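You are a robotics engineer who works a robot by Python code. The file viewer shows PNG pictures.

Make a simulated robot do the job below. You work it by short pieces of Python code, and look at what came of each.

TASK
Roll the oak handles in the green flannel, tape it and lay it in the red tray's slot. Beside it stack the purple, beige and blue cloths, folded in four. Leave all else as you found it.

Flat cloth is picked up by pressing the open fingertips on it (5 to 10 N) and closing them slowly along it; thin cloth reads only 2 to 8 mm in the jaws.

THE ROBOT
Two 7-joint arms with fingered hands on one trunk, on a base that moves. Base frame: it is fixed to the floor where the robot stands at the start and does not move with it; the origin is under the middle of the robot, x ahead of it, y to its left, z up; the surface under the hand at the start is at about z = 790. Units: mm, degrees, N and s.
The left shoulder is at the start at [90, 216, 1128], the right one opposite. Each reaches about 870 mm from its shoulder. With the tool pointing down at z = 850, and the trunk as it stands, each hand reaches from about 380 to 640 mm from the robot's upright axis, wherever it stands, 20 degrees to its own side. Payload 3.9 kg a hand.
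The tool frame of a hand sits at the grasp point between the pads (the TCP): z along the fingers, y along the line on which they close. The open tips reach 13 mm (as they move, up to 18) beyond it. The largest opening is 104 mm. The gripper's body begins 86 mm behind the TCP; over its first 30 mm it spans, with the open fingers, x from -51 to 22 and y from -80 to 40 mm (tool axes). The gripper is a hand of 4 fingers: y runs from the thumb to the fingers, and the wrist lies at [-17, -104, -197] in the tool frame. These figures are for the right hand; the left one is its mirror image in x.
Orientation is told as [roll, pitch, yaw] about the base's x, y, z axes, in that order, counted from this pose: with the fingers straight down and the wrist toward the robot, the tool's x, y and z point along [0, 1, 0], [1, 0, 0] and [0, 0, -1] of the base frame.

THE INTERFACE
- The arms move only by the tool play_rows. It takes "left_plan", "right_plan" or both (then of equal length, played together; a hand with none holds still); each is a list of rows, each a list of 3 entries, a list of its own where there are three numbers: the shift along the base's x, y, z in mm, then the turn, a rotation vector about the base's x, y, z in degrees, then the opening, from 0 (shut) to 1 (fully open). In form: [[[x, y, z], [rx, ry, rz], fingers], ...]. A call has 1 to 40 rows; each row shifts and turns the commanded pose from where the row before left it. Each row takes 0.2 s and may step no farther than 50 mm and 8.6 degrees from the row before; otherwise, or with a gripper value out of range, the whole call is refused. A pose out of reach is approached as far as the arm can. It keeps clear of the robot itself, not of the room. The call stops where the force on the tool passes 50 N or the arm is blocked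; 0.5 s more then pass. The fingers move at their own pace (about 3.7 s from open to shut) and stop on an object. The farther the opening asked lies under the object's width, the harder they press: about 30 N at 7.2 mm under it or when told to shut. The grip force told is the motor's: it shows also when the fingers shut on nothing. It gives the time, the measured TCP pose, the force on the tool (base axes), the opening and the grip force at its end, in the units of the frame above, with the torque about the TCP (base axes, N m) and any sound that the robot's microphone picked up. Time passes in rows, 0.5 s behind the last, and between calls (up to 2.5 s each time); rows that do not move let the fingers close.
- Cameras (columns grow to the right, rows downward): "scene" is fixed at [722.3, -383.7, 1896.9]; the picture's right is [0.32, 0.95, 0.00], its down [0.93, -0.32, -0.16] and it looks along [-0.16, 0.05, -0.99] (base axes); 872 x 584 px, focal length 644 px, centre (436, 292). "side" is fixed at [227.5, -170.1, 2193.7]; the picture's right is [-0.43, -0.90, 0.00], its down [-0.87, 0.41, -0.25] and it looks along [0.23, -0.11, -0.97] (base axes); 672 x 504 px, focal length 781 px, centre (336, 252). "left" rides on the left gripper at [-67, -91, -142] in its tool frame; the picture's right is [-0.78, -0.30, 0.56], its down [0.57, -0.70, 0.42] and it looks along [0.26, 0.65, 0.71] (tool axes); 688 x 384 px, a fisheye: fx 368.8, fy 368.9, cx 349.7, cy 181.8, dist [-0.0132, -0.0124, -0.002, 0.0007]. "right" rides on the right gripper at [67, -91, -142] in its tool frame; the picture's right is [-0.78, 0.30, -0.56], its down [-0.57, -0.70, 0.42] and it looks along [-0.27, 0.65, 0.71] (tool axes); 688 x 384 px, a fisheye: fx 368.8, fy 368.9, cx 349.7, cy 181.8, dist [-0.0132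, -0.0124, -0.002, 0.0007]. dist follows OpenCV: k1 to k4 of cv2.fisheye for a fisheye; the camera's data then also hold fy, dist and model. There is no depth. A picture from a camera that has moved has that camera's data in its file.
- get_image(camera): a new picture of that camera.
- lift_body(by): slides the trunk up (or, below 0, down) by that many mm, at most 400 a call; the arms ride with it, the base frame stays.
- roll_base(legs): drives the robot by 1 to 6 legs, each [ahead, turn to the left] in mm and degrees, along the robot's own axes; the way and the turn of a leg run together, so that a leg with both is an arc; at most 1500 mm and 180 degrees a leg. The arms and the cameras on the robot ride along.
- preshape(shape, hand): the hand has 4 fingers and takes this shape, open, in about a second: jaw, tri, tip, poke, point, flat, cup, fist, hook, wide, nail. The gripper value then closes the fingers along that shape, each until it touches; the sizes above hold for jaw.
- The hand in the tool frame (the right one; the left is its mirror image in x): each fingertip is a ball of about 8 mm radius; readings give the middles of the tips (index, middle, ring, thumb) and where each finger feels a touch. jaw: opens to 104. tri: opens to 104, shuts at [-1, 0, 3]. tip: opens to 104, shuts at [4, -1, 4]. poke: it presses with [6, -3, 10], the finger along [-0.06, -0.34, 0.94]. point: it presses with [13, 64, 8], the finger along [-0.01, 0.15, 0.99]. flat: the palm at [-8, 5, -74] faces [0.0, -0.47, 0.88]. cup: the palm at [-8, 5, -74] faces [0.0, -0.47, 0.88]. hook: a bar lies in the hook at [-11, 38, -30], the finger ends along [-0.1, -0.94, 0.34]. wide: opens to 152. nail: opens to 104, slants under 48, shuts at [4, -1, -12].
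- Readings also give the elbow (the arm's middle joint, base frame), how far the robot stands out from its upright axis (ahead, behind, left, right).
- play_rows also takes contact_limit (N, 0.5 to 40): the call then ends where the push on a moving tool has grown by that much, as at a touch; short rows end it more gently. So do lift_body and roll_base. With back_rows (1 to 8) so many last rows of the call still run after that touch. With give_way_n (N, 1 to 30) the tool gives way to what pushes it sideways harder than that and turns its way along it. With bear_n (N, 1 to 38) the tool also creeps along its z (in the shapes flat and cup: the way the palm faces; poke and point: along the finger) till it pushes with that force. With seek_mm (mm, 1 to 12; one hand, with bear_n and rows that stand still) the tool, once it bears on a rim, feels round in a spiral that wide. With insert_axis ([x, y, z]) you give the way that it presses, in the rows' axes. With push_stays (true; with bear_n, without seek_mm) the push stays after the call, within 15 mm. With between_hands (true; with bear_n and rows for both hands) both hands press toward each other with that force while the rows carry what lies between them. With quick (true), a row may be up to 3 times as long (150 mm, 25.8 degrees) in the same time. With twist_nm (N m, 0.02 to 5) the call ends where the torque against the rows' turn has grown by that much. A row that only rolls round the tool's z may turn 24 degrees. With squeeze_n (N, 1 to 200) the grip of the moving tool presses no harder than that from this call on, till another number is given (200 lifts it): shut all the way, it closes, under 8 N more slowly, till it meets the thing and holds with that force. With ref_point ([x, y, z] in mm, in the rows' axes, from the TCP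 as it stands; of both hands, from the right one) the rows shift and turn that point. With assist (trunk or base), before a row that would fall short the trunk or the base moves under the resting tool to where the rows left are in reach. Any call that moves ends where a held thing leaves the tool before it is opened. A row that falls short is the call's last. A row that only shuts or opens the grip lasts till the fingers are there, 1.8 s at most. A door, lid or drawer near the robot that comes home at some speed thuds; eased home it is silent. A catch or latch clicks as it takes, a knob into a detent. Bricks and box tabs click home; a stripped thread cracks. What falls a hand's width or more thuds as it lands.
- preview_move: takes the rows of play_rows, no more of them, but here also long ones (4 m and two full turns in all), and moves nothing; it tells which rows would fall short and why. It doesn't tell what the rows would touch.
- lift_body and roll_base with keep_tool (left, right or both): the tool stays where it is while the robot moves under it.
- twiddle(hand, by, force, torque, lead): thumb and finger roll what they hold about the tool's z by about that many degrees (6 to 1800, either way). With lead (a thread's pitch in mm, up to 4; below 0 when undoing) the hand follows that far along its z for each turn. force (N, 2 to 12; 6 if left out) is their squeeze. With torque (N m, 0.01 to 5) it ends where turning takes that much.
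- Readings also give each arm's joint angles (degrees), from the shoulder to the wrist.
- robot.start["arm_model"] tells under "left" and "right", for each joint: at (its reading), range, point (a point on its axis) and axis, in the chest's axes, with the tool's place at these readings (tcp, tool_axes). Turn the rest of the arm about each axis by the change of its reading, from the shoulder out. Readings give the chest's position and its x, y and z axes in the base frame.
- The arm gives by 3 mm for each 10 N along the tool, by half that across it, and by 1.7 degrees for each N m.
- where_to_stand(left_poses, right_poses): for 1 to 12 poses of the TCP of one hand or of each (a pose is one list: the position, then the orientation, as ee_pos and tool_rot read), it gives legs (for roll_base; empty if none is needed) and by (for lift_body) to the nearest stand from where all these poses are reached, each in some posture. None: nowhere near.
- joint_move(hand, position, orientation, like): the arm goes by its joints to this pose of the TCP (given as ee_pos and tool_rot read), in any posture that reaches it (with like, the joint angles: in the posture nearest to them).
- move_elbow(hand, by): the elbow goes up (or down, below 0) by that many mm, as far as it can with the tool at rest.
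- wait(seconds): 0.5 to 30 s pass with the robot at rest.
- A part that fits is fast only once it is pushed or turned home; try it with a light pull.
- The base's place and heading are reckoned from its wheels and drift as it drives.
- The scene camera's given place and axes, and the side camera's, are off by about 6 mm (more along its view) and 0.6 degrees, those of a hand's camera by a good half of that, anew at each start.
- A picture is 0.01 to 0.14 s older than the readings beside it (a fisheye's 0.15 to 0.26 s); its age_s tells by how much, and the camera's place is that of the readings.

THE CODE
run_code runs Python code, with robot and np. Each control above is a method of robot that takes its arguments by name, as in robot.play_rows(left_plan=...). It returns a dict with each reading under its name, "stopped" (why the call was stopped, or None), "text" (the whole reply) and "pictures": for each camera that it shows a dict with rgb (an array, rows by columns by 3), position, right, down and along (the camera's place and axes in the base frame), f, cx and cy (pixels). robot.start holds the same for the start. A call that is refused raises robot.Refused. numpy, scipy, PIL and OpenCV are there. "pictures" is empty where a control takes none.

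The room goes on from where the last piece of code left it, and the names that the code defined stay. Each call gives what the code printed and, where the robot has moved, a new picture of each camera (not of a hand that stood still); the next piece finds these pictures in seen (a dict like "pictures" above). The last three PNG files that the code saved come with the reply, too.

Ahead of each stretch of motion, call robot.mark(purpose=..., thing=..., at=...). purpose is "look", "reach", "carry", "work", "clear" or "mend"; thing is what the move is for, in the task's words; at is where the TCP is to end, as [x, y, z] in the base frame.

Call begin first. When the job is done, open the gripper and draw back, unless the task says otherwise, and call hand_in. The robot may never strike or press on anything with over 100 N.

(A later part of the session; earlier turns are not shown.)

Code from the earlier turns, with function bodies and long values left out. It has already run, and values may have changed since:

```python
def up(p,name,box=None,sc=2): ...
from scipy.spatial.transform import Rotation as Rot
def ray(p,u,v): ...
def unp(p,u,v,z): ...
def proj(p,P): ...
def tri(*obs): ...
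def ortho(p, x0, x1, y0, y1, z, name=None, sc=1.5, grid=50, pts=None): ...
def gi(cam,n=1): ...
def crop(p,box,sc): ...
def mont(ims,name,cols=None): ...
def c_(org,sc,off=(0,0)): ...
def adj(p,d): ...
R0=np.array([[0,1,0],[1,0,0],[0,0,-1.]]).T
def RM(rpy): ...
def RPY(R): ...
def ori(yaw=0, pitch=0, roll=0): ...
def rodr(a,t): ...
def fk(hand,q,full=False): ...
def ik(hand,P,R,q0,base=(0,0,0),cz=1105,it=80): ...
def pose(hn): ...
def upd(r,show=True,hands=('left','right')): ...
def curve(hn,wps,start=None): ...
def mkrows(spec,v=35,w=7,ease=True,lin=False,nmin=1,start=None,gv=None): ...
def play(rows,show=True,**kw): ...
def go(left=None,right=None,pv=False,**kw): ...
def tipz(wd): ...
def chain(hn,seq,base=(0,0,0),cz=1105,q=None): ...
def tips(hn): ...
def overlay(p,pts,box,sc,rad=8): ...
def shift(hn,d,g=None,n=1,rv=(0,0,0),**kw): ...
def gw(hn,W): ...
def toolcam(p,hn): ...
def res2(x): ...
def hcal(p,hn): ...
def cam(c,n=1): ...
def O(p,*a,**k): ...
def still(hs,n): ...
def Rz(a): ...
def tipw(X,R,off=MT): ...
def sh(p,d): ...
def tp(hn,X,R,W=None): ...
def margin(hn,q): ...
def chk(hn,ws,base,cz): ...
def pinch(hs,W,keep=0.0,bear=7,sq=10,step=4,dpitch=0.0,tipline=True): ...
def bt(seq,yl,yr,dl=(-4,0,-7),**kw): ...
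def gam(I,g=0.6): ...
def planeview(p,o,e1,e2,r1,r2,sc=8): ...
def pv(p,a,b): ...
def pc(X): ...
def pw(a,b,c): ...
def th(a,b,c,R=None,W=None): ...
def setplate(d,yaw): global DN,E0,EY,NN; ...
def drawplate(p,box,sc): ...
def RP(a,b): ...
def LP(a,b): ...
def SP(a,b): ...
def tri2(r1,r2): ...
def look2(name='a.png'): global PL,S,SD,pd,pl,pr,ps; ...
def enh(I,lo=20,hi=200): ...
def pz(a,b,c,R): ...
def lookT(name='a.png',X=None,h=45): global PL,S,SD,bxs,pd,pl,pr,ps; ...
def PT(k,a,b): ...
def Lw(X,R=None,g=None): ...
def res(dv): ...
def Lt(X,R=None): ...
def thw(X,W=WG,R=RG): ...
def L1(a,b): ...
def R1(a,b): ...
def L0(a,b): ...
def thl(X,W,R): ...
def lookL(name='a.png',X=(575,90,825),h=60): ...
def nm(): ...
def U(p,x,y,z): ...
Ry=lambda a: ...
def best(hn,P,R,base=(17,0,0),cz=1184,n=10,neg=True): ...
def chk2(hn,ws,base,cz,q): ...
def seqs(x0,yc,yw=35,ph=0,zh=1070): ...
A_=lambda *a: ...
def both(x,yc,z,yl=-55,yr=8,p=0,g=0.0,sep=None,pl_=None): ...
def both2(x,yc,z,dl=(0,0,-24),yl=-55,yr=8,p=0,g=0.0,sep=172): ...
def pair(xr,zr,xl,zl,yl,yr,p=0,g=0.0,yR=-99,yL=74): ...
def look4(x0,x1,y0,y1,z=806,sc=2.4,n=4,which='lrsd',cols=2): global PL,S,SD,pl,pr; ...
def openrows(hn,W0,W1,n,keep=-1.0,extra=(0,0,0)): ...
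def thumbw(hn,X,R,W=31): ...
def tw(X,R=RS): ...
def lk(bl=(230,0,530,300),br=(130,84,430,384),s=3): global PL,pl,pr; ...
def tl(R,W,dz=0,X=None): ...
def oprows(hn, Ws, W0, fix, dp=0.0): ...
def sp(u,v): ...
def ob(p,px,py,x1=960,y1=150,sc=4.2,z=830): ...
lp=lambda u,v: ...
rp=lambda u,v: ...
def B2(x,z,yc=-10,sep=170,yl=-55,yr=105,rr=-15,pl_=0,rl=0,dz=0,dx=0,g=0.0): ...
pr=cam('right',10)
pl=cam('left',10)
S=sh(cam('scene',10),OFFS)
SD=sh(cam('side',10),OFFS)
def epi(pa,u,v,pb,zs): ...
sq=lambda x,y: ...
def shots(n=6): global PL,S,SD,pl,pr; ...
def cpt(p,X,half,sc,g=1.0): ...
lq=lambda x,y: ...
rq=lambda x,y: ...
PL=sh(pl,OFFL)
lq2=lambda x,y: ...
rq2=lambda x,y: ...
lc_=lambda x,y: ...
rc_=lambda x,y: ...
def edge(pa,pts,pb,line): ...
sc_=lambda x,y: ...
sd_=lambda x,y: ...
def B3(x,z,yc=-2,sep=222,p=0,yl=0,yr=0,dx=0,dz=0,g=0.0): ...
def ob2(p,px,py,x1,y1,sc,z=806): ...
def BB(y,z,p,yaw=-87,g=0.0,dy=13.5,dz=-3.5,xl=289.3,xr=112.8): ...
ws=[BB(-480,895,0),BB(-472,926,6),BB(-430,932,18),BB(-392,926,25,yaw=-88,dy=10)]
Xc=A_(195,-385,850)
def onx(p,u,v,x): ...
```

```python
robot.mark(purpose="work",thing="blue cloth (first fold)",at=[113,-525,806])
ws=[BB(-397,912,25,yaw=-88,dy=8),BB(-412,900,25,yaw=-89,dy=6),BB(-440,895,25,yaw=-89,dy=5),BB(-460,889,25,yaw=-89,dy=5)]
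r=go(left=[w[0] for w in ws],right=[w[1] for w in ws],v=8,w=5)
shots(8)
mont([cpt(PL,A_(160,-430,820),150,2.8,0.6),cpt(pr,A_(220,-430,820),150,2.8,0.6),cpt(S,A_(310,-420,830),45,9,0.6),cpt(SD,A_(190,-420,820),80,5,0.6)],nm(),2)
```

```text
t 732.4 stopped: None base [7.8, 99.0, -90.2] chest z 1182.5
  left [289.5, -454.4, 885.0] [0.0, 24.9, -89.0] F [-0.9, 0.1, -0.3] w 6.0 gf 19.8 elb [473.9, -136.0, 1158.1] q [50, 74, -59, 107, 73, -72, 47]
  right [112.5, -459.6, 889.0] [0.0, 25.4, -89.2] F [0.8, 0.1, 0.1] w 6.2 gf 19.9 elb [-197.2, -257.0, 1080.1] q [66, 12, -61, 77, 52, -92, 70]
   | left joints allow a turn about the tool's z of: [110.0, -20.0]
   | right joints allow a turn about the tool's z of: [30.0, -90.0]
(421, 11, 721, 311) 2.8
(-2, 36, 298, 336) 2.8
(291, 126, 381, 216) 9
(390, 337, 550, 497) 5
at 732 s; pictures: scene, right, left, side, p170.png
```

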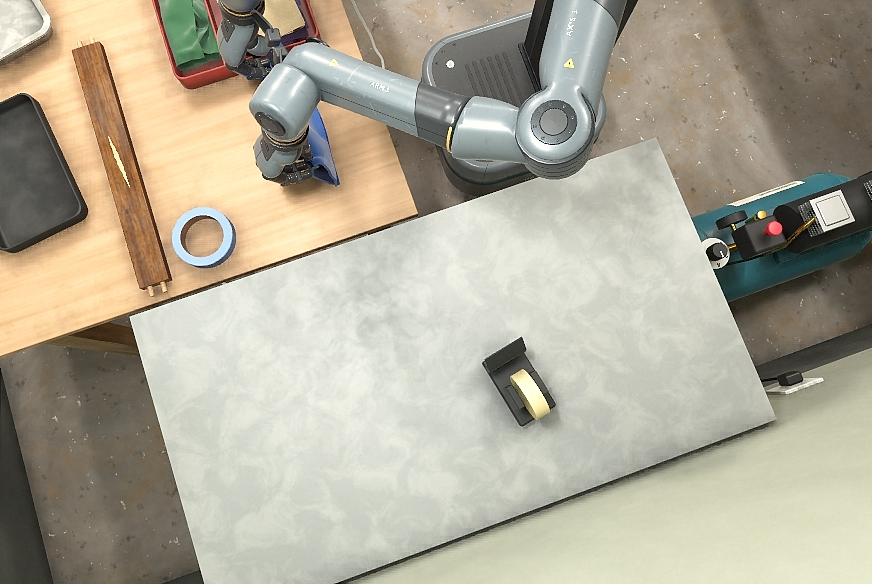

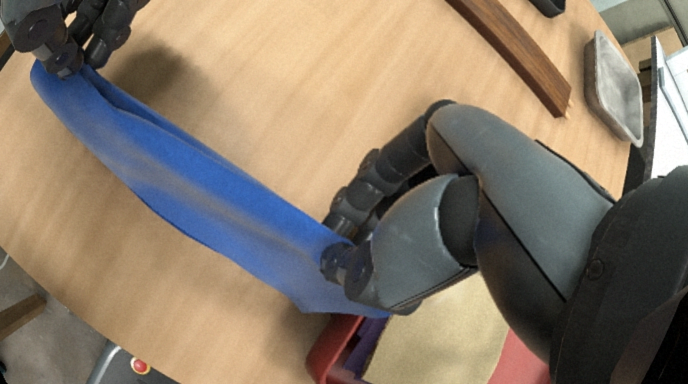

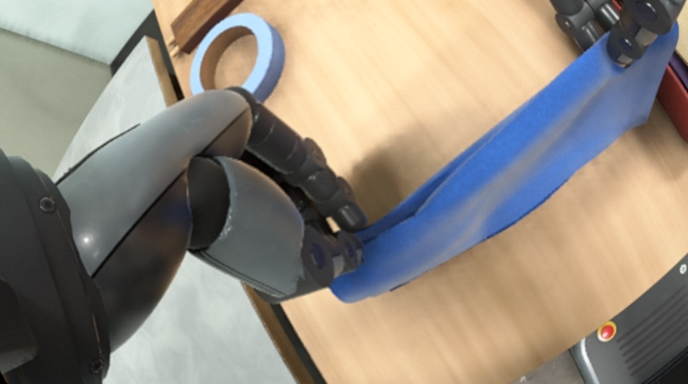

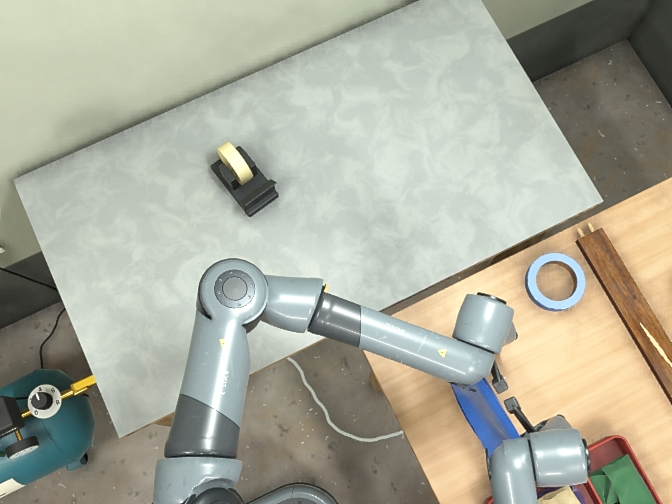

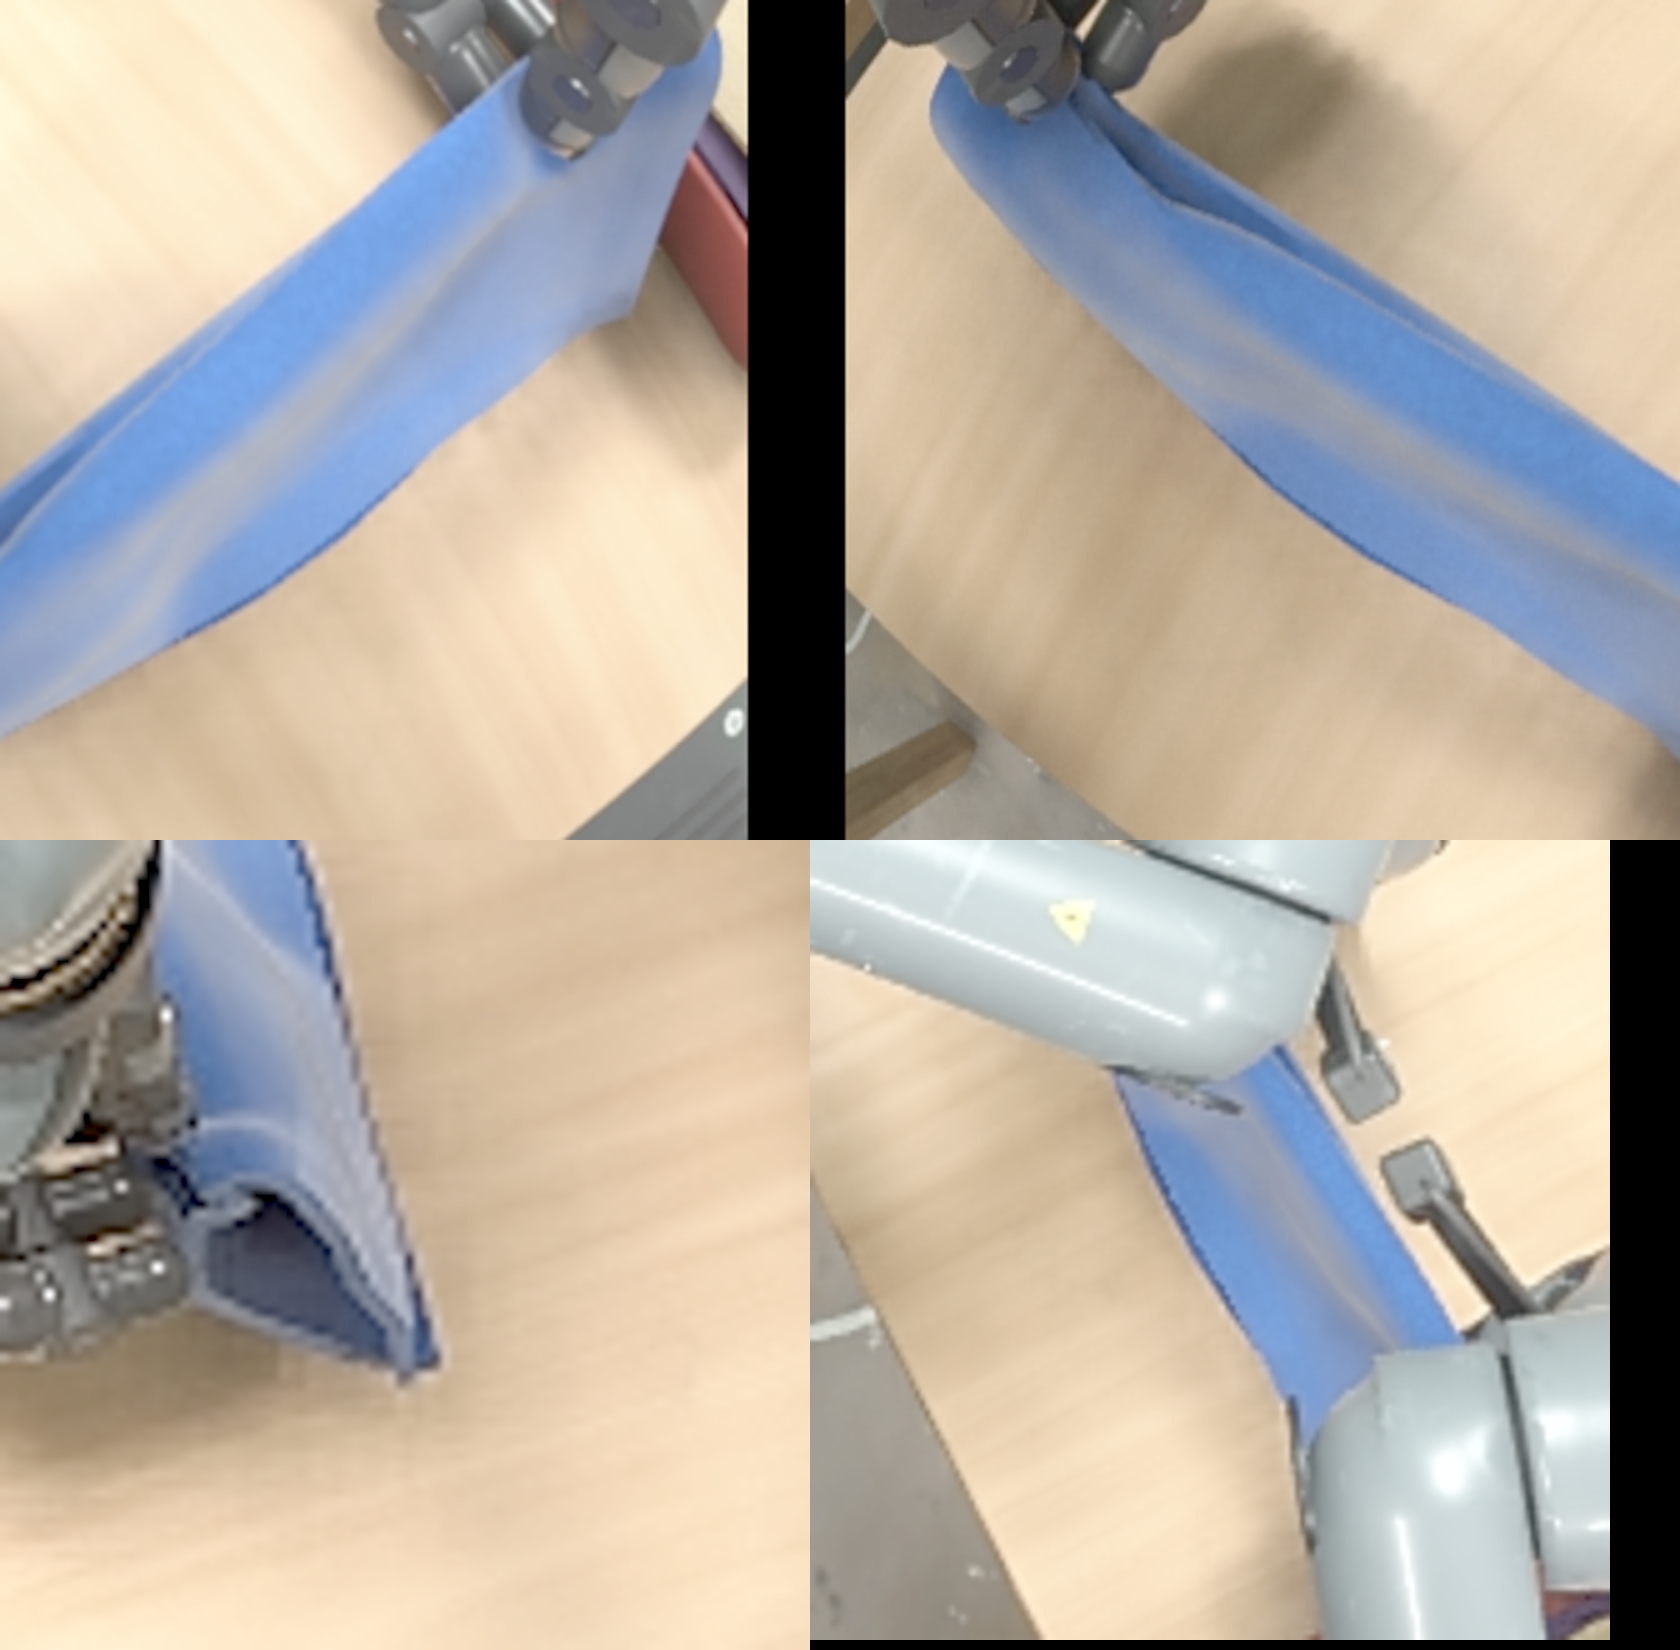

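```python
mont([cpt(pr,A_(75,-420,800),60,7,0.6),cpt(S,A_(80,-440,810),35,12,0.6),O(PL,40,350,-520,-340,787,sc=3,grid=25),O(pr,40,350,-520,-340,787,sc=3,grid=25),O(S,40,350,-520,-340,787,sc=3,grid=25)],nm(),2)
```

```text
(253, 252, 373, 372) 7
(255, 28, 325, 98) 12
at 732 s; pictures: none, as the robot has not moved
```

```python
mont([cpt(pr,A_(75,-420,800),60,7,0.6),cpt(S,A_(80,-440,810),35,12,0.6)],nm(),2)
mont([O(PL,40,350,-520,-340,787,sc=3,grid=25),O(pr,40,350,-520,-340,787,sc=3,grid=25),O(S,40,350,-520,-340,787,sc=3,grid=25)],nm(),3)
```

```text
(253, 252, 373, 372) 7
(255, 28, 325, 98) 12
at 732 s; pictures: p172.png, p173.png
```

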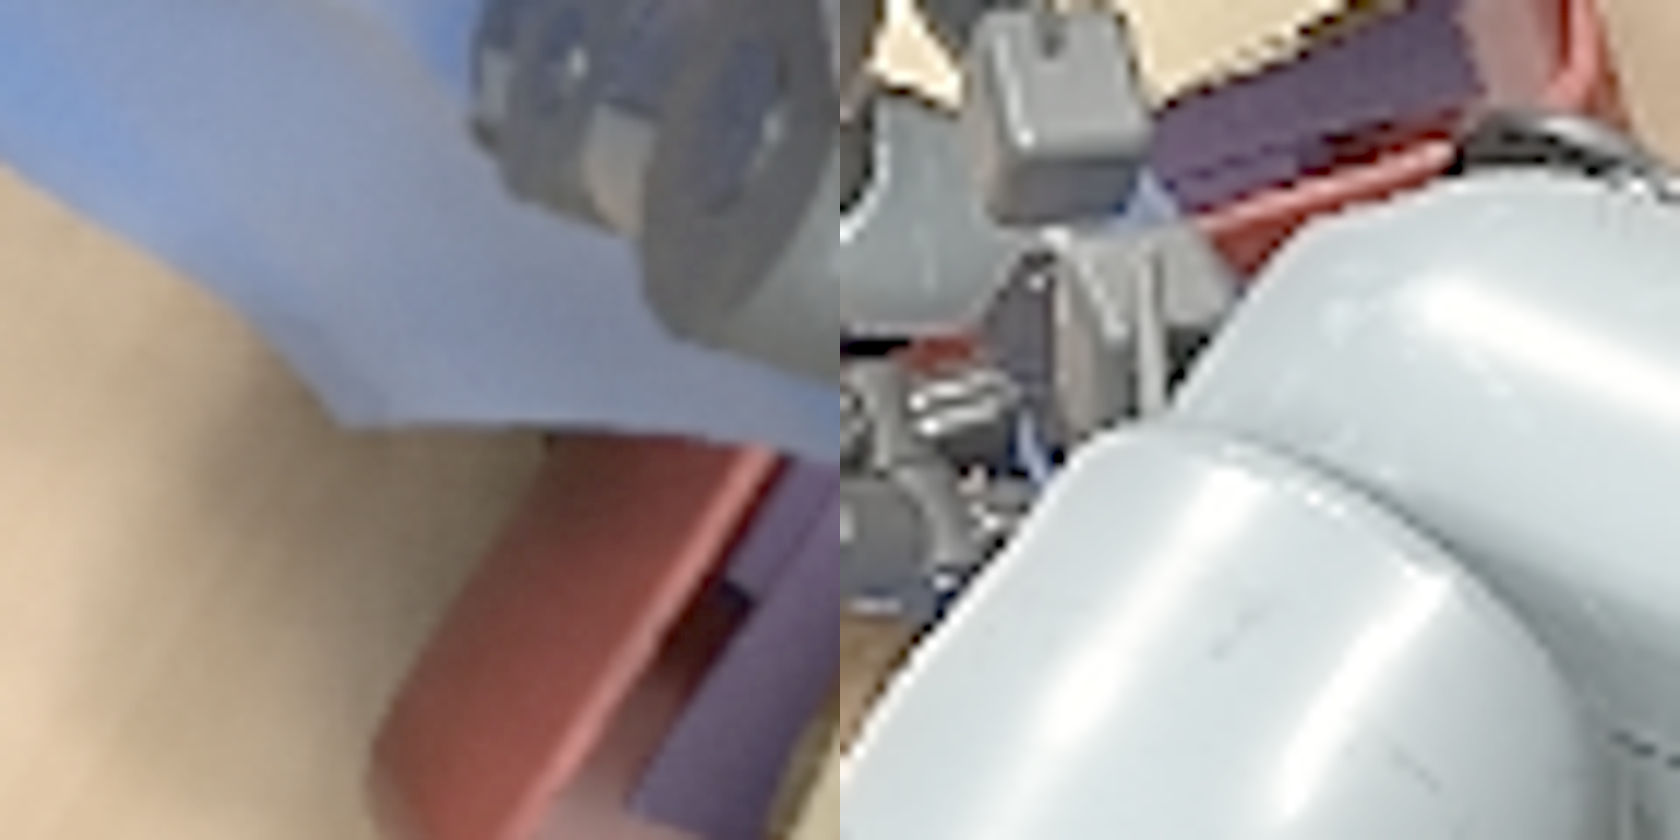

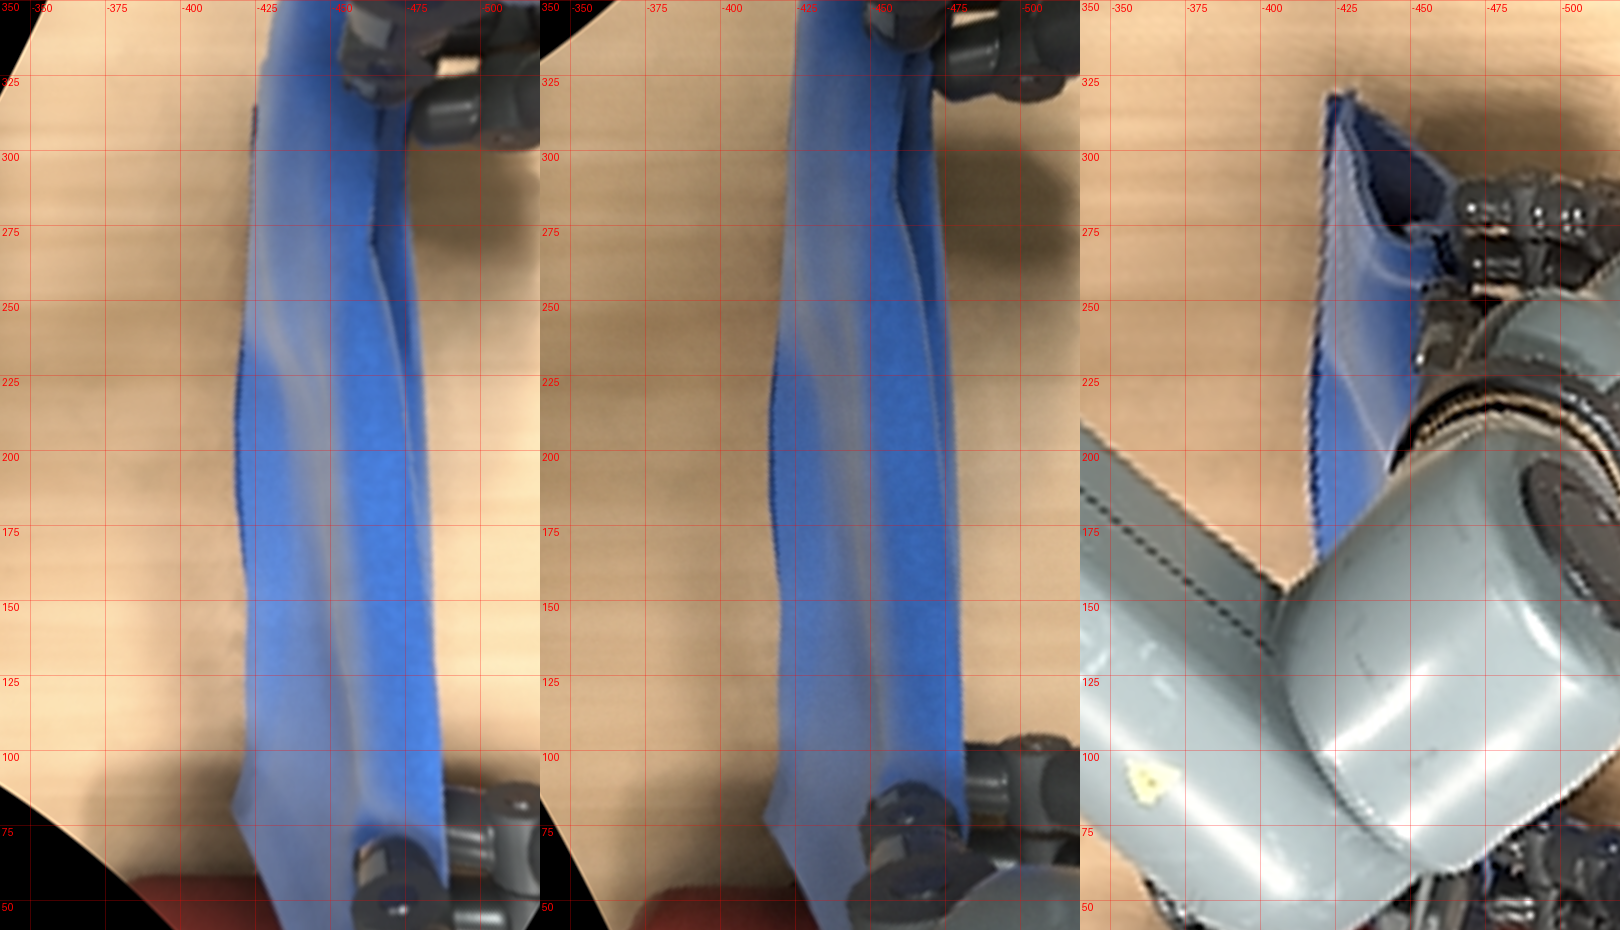

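```python
ws=[BB(-485,878,25,yaw=-89,dy=5),BB(-509,856,25,yaw=-89,dy=5),BB(-525,830,24,yaw=-89,dy=5),BB(-531,810,22,yaw=-89,dy=5)]
r=go(left=[w[0] for w in ws],right=[w[1] for w in ws],v=9,w=5)
look4(30,370,-680,-380,z=788,sc=2.6,n=6)
```

```text
t 735.7 stopped: None base [7.8, 99.0, -90.2] chest z 1182.5
  left [289.3, -526.4, 806.6] [-0.1, 21.8, -89.1] F [-0.7, 0.1, -0.2] w 6.0 gf 20.3 elb [427.0, -179.9, 1107.0] q [51, 58, -63, 84, 66, -64, 40]
  right [112.2, -531.1, 809.9] [-0.1, 21.9, -88.8] F [0.9, 0.3, 0.4] w 6.2 gf 20.4 elb [-134.1, -245.1, 1082.1] q [69, 0, -66, 45, 51, -73, 57]
   | left joints allow a turn about the tool's z of: [60.0, -20.0]
   | right joints allow a turn about the tool's z of: [20.0, -50.0]
at 736 s; pictures: scene, right, left, side, p174.png
```

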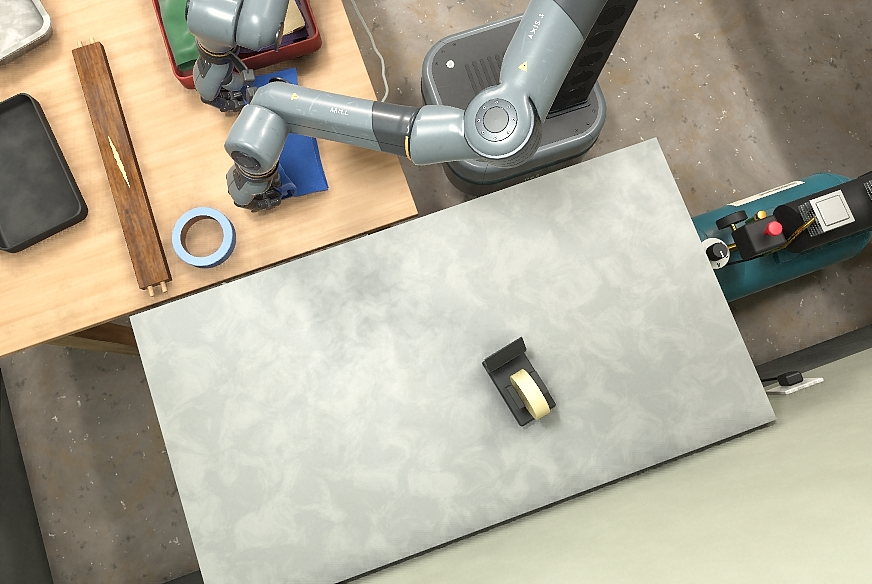

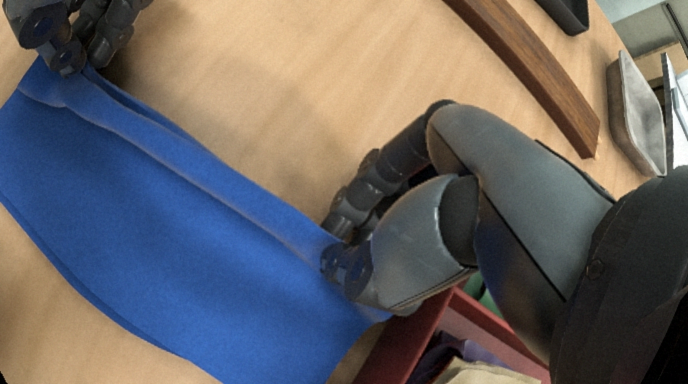

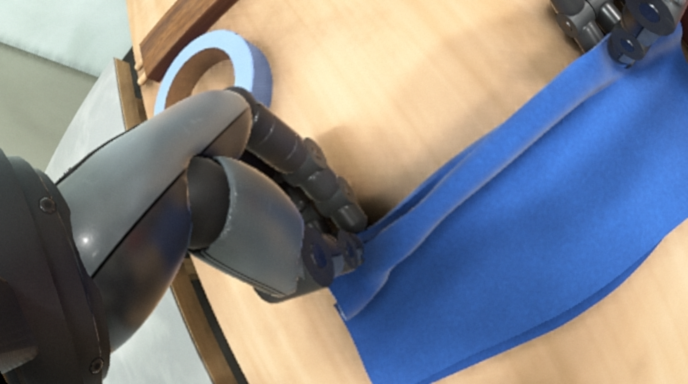

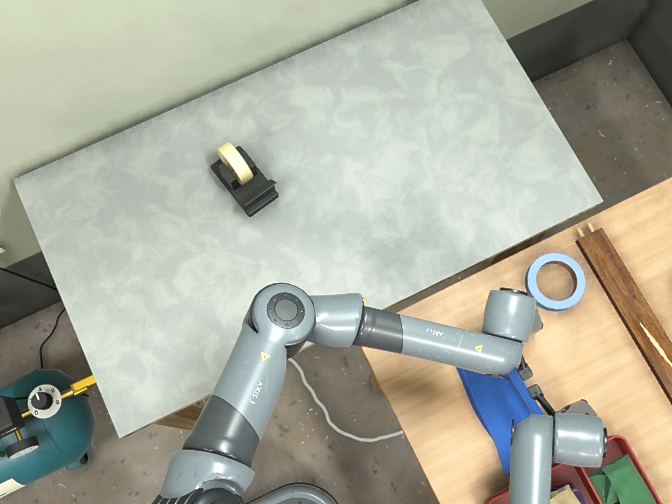

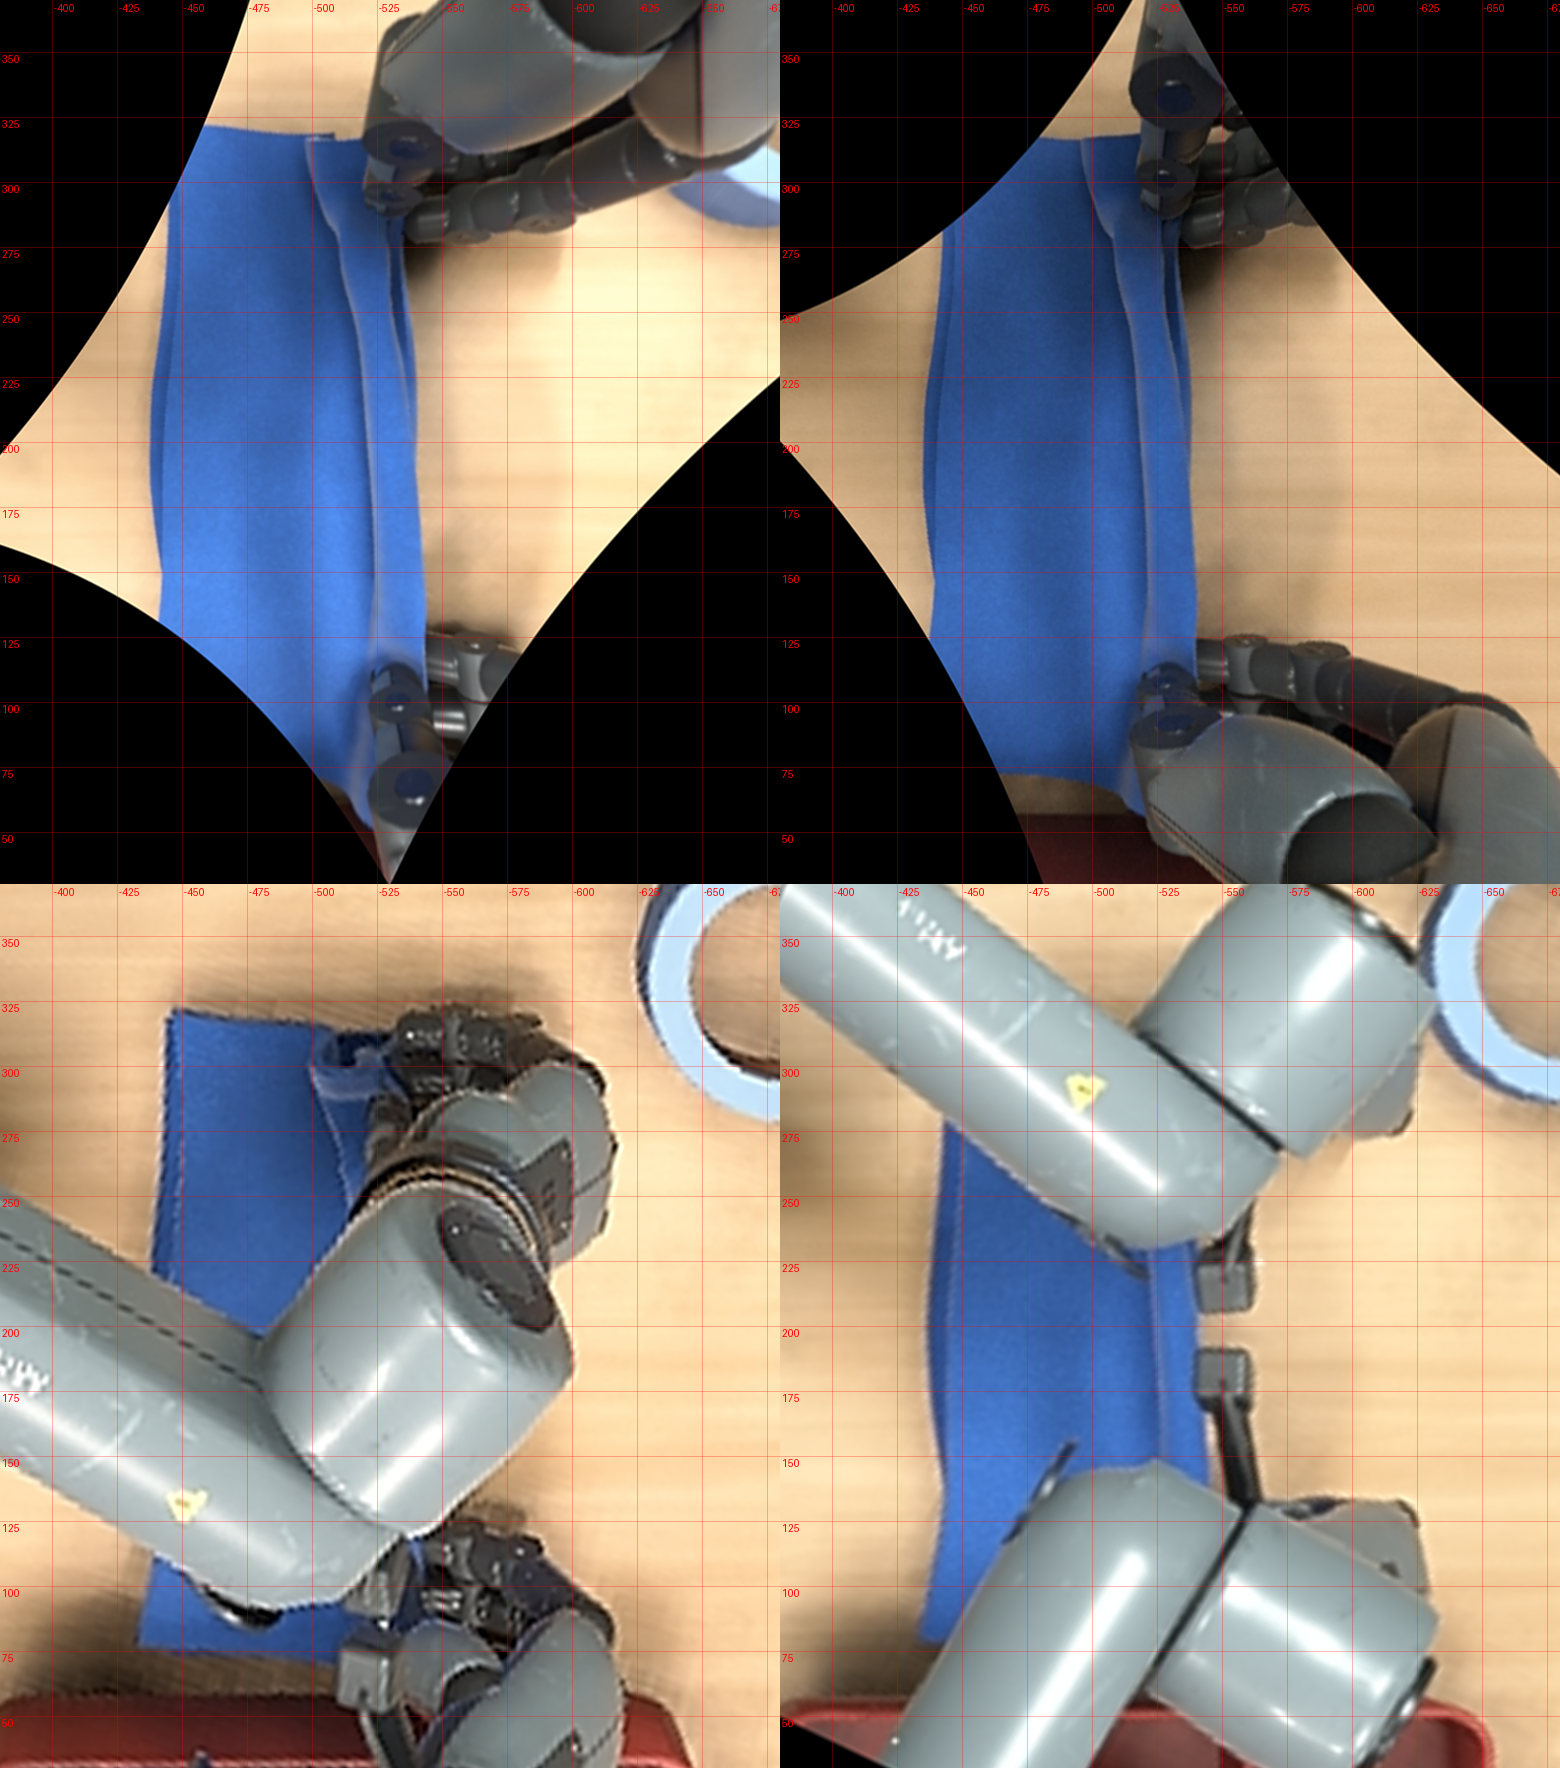

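```python
mont([O(p,260,400,-750,-600,812,sc=4,grid=25) for p in (S,SD,PL)],nm(),3)
```

```text
at 736 s; pictures: p175.png
```

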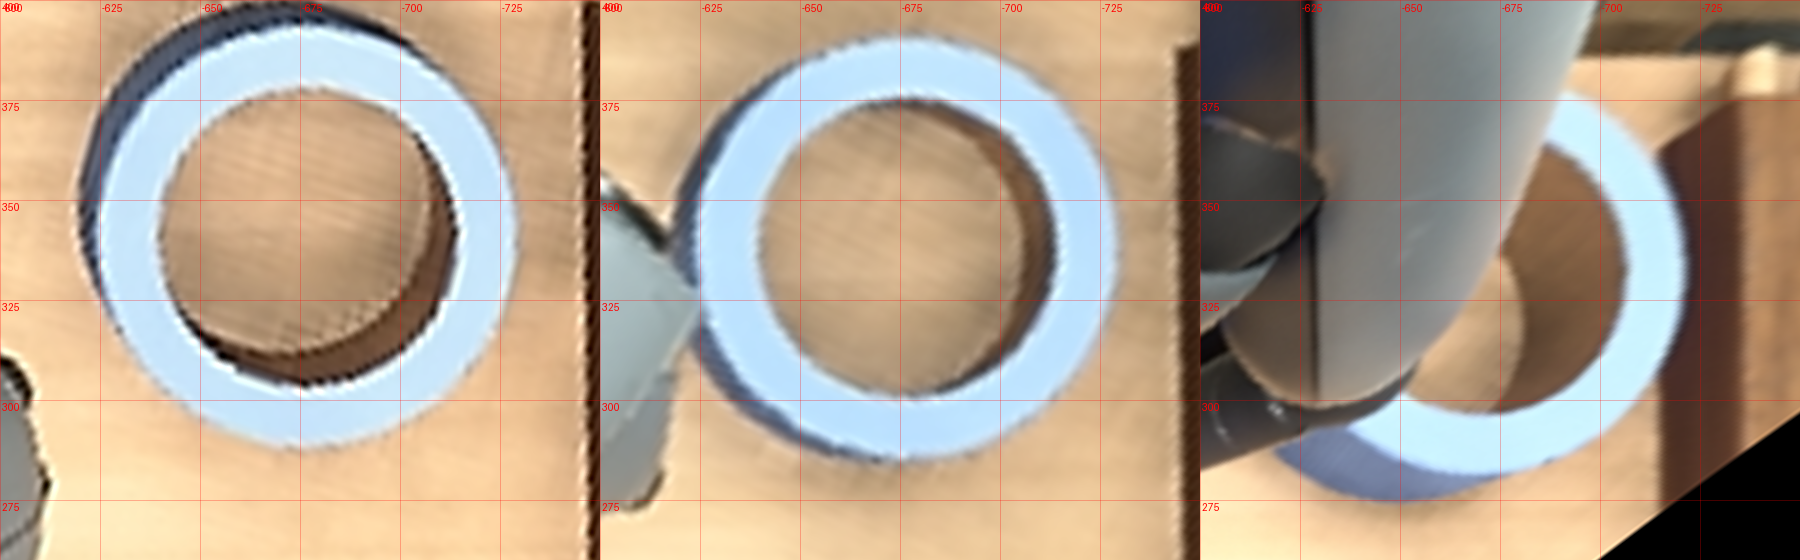

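```python
robot.mark(purpose="clear",thing="blue cloth",at=[113,-560,860])
rows={}
for hn in ('left','right'):
    rr=openrows(hn,6,27,5,keep=-1.0,extra=(0,-8,2))
    for x in rr: x[1]=[-1.0,0,0]
    rr+=[[[0,-4,3],[-1.5,0,0],gw(hn,27)],[[0,-4,7],[-2,0,0],gw(hn,27)],[[0,-2,12],[-2,0,0],gw(hn,27)],[[0,2,14],[-2,0,0],gw(hn,27)],[[0,6,12],[-1.5,0,0],gw(hn,27)]]
    rows[hn+'_plan']=rr
R_=Rot.from_rotvec([-14,0,0],degrees=True).as_matrix()@pose('left')[1]
print(Rot.from_matrix(R_@R0.T).as_euler('ZYX',degrees=True))
```

```text
[-89.1565601    7.80160255  -0.31975533]
at 736 s; pictures: none, as the robot has not moved
```

```python
r=play(rows)
look4(30,370,-680,-380,z=790,sc=2.6,n=6)
```

```text
t 738.2 stopped: None base [7.8, 99.0, -90.2] chest z 1182.9
  left [289.9, -546.3, 857.0] [-0.3, 7.8, -89.0] F [-0.1, 0.0, -0.4] w 26.9 gf 0.1 elb [454.0, -155.0, 1123.9] q [48, 66, -61, 96, 54, -56, 50]
  right [112.4, -551.2, 860.5] [-0.3, 7.5, -89.0] F [-0.5, 0.4, -0.1] w 26.7 gf 0.0 elb [-180.0, -255.8, 1083.1] q [68, 9, -69, 64, 39, -73, 69]
   | left joints allow a turn about the tool's z of: [90.0, -20.0]
   | right joints allow a turn about the tool's z of: [30.0, -70.0]
at 738 s; pictures: scene, right, left, side, p176.png
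```

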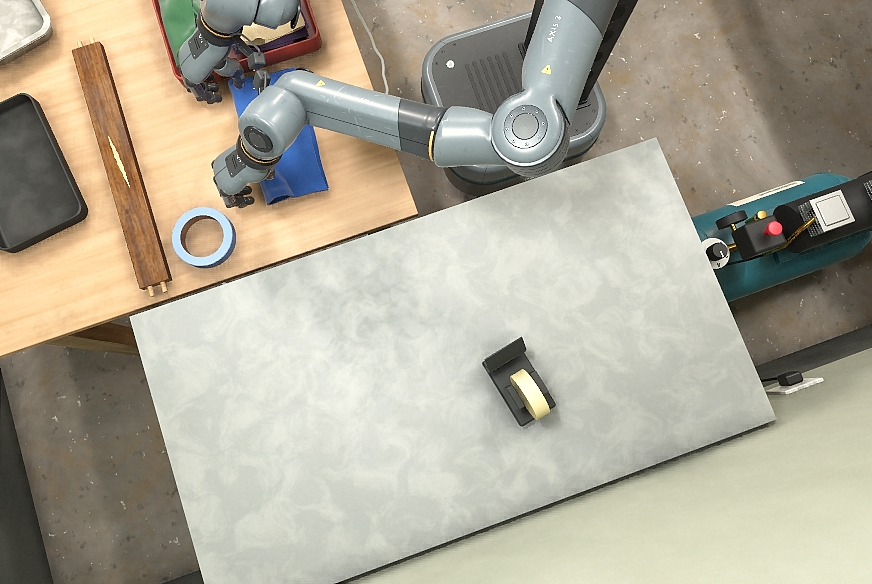

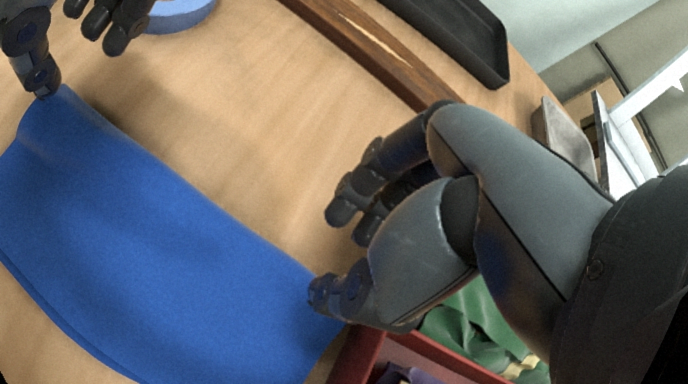

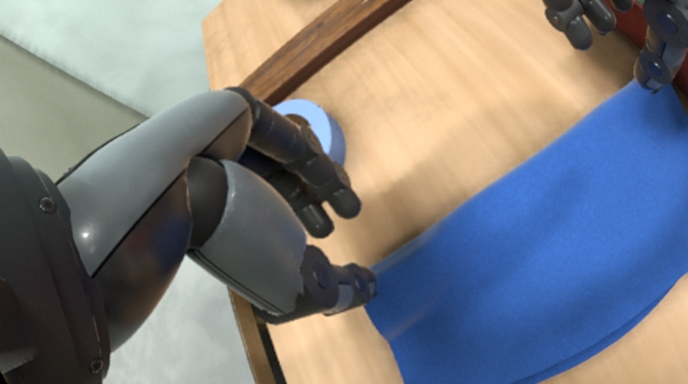

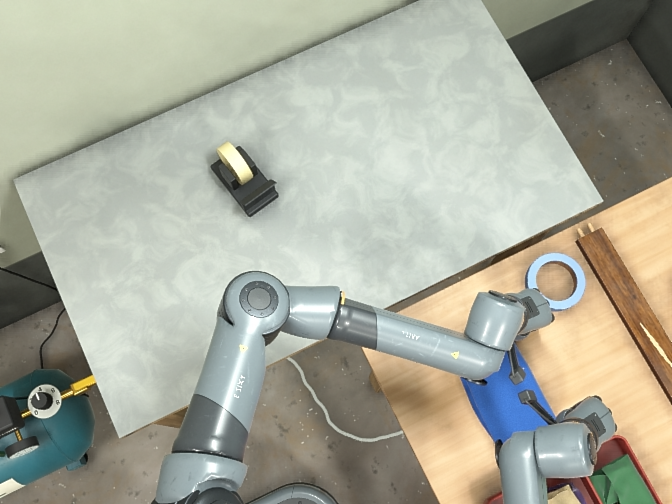

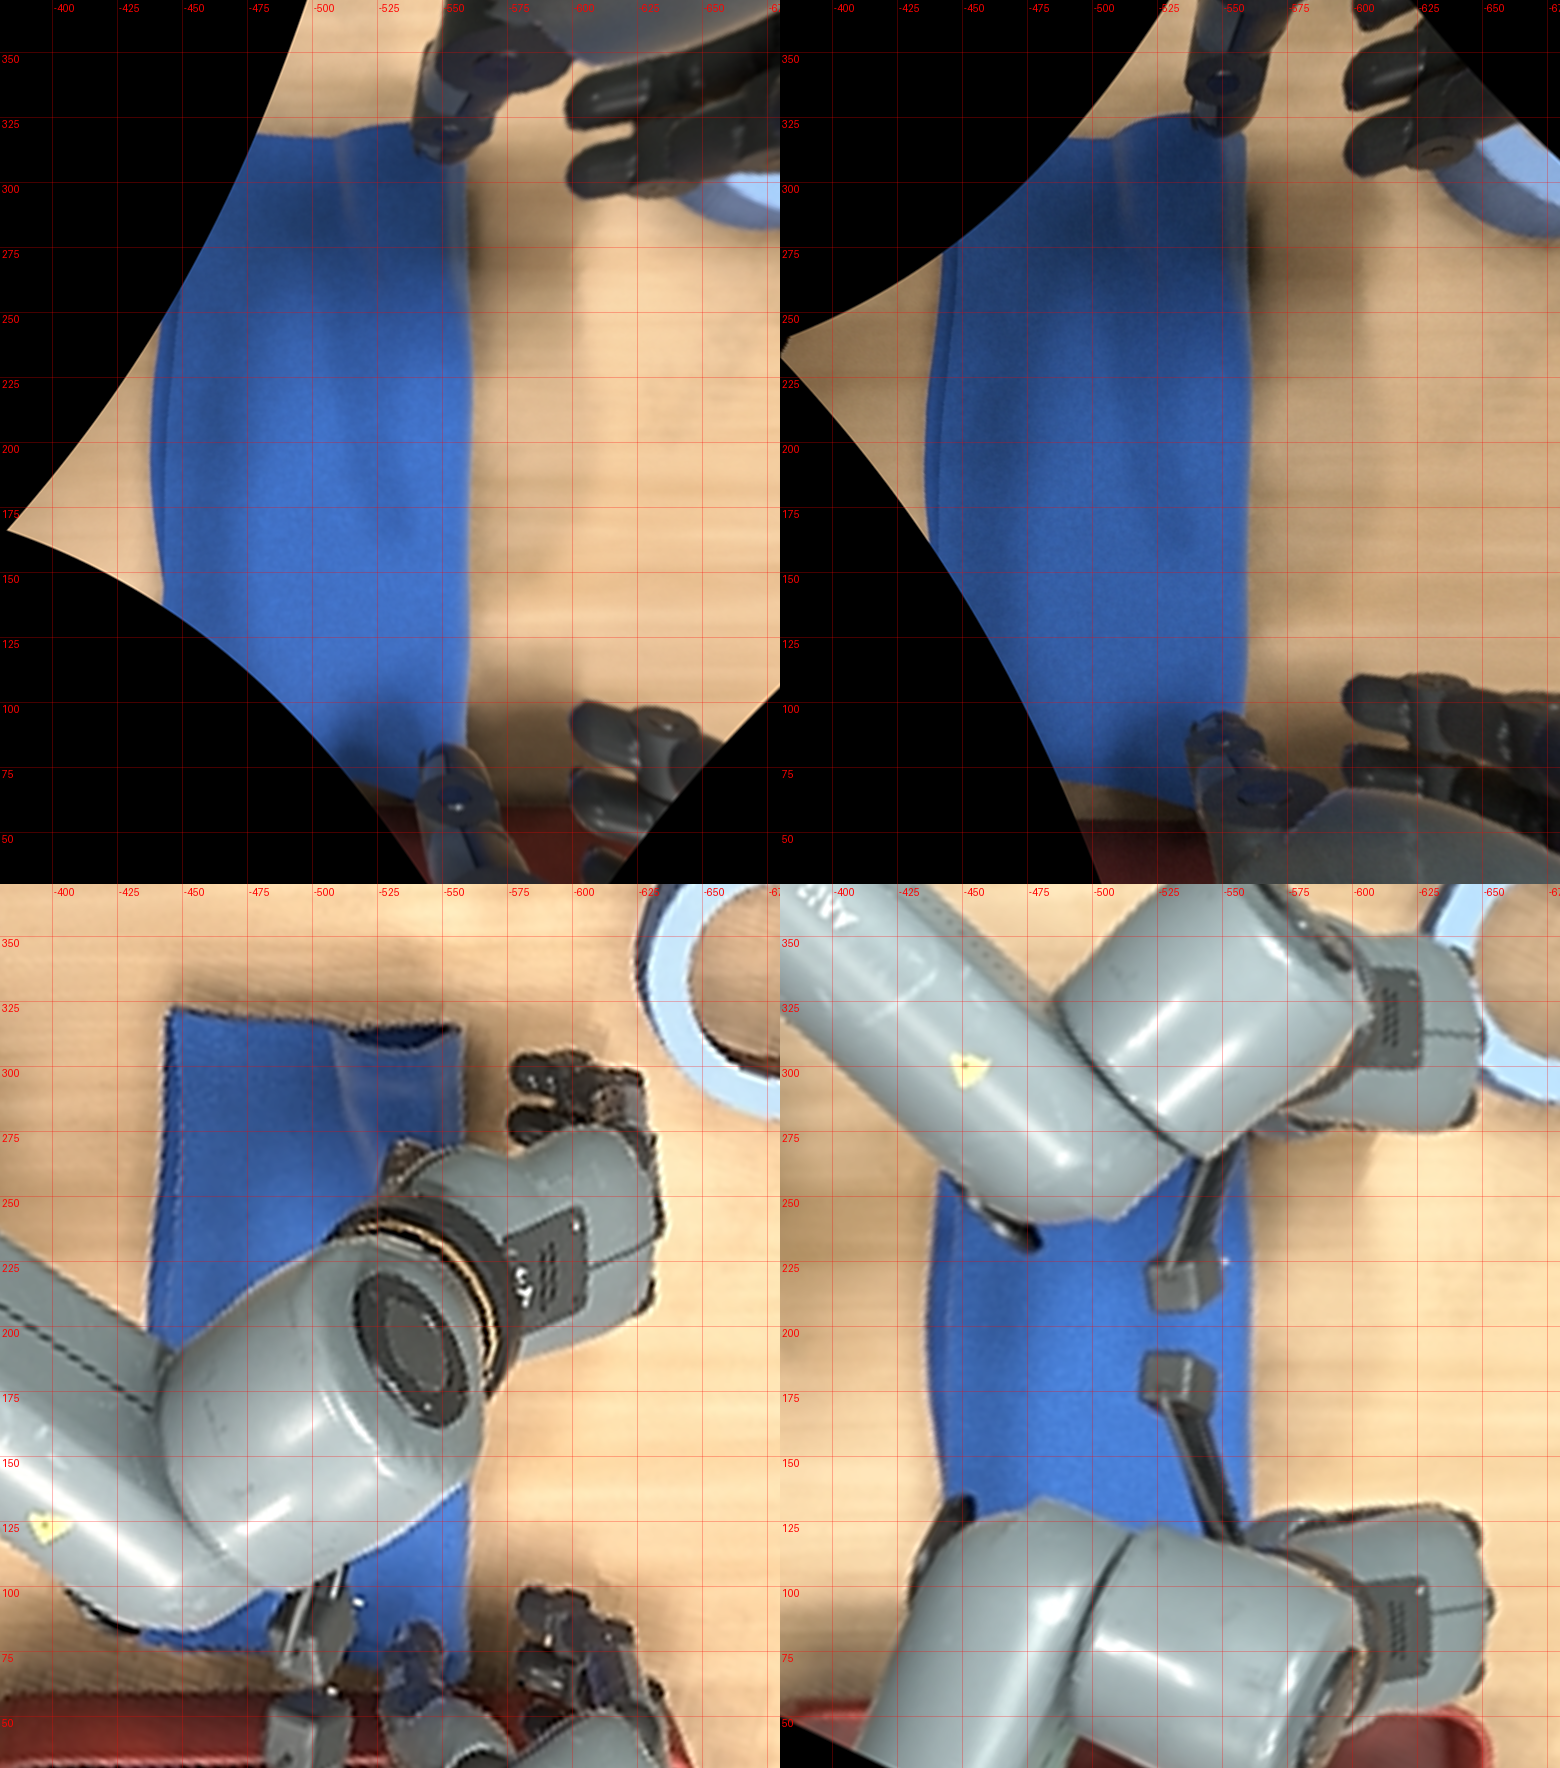

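```python
gR=gw('right',50);gL=gw('left',27)
WR=[(A_(140,-535,868),ori(-60,4,0),gR),(A_(185,-512,860),ori(-14,0,0),gR),(A_(196,-507,830),ori(0,0,0),gR)]
WL=[(A_(345,-525,880),ori(-105,2,0),gL),(A_(405,-490,898),ori(-132,-5,0),gL),(A_(415,-480,900),ori(-140,-8,0),gL)]
go(left=WL,right=WR+[],v=22,w=8,pv=True)
go(right=WR+[(A_(196,-507,800),ori(0,0,0),gR),(A_(202,-507,800),ori(0,0,0),gR)],v=22,w=8,pv=True)
b=(7.8,99,-90.2)
for cz in (1183,1140,1100):
    print(cz,chk2('right',[(A_(203,-507,800),ori(0,0,0)),(A_(200,-490,950),ori(0,0,0)),(A_(80,-380,960),ori(-45,10,0)),(A_(-42,-335,935),ori(-90,20,0)),(A_(-42,-510,830),ori(-90,22,0))],b,cz,[62,30,-57,70,90,-60,-45]))
    print(cz,chk2('left',[(A_(190,-507,800),ori(180,0,0)),(A_(190,-490,950),ori(180,0,0)),(A_(80,-380,960),ori(-135,10,0)),(A_(-42,-335,935),ori(-90,20,0)),(A_(-42,-510,830),ori(-90,22,0))],b,cz,[62,30,-57,70,90,-60,-45]))
```

```text
13 rows: every row is in reach
left fingertips at the last pose, as now bent (base frame): [[393.0, -488.0, 899.0], [405.0, -504.0, 899.0], [418.0, -519.0, 903.0], [431.0, -467.0, 894.0]]
right fingertips at the last pose, as now bent (base frame): [[218.0, -498.0, 825.0], [217.0, -518.0, 825.0], [218.0, -538.0, 829.0], [174.0, -507.0, 827.0]]
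15 rows: right hand would fall short: row 14, 15 (row 14: the arm is stretched; short by 9.0 mm and 0.0 degrees; the last pose is in reach with the trunk moved by -50.0 mm; with assist the robot looks for a place from which the rows are in reach)
right fingertips at the last pose, as now bent (base frame): [[224.0, -498.0, 795.0], [223.0, -518.0, 795.0], [224.0, -538.0, 799.0], [180.0, -507.0, 797.0]]
1183 ['e8 m9 j6 -56', 'e1723 m2 j6 -113', 'e1375 m2 j6 -113', 'e1351 m2 j6 -113', 'e1522 m2 j6 -113']
1183 ['e0 m45 j6 -70', 'e0 m37 j6 -78', 'e0 m12 j6 -69', 'e0 m21 j6 -83', 'e0 m46 j6 -69']
1140 ['e0 m20 j6 -58', 'e0 m35 j6 -67', 'e0 m25 j6 -71', 'e0 m8 j6 -80', 'e0 m45 j6 -70']
1140 ['e0 m43 j6 -72', 'e0 m35 j6 -80', 'e0 m12 j6 -70', 'e0 m19 j6 -81', 'e0 m44 j6 -71']
1100 ['e0 m25 j6 -60', 'e0 m36 j6 -69', 'e0 m25 j6 -72', 'e0 m8 j6 -80', 'e0 m44 j6 -71']
1100 ['e0 m41 j6 -74', 'e0 m32 j6 -83', 'e0 m12 j6 -71', 'e0 m19 j6 -81', 'e0 m43 j6 -72']
at 738 s; pictures: scene, side
```

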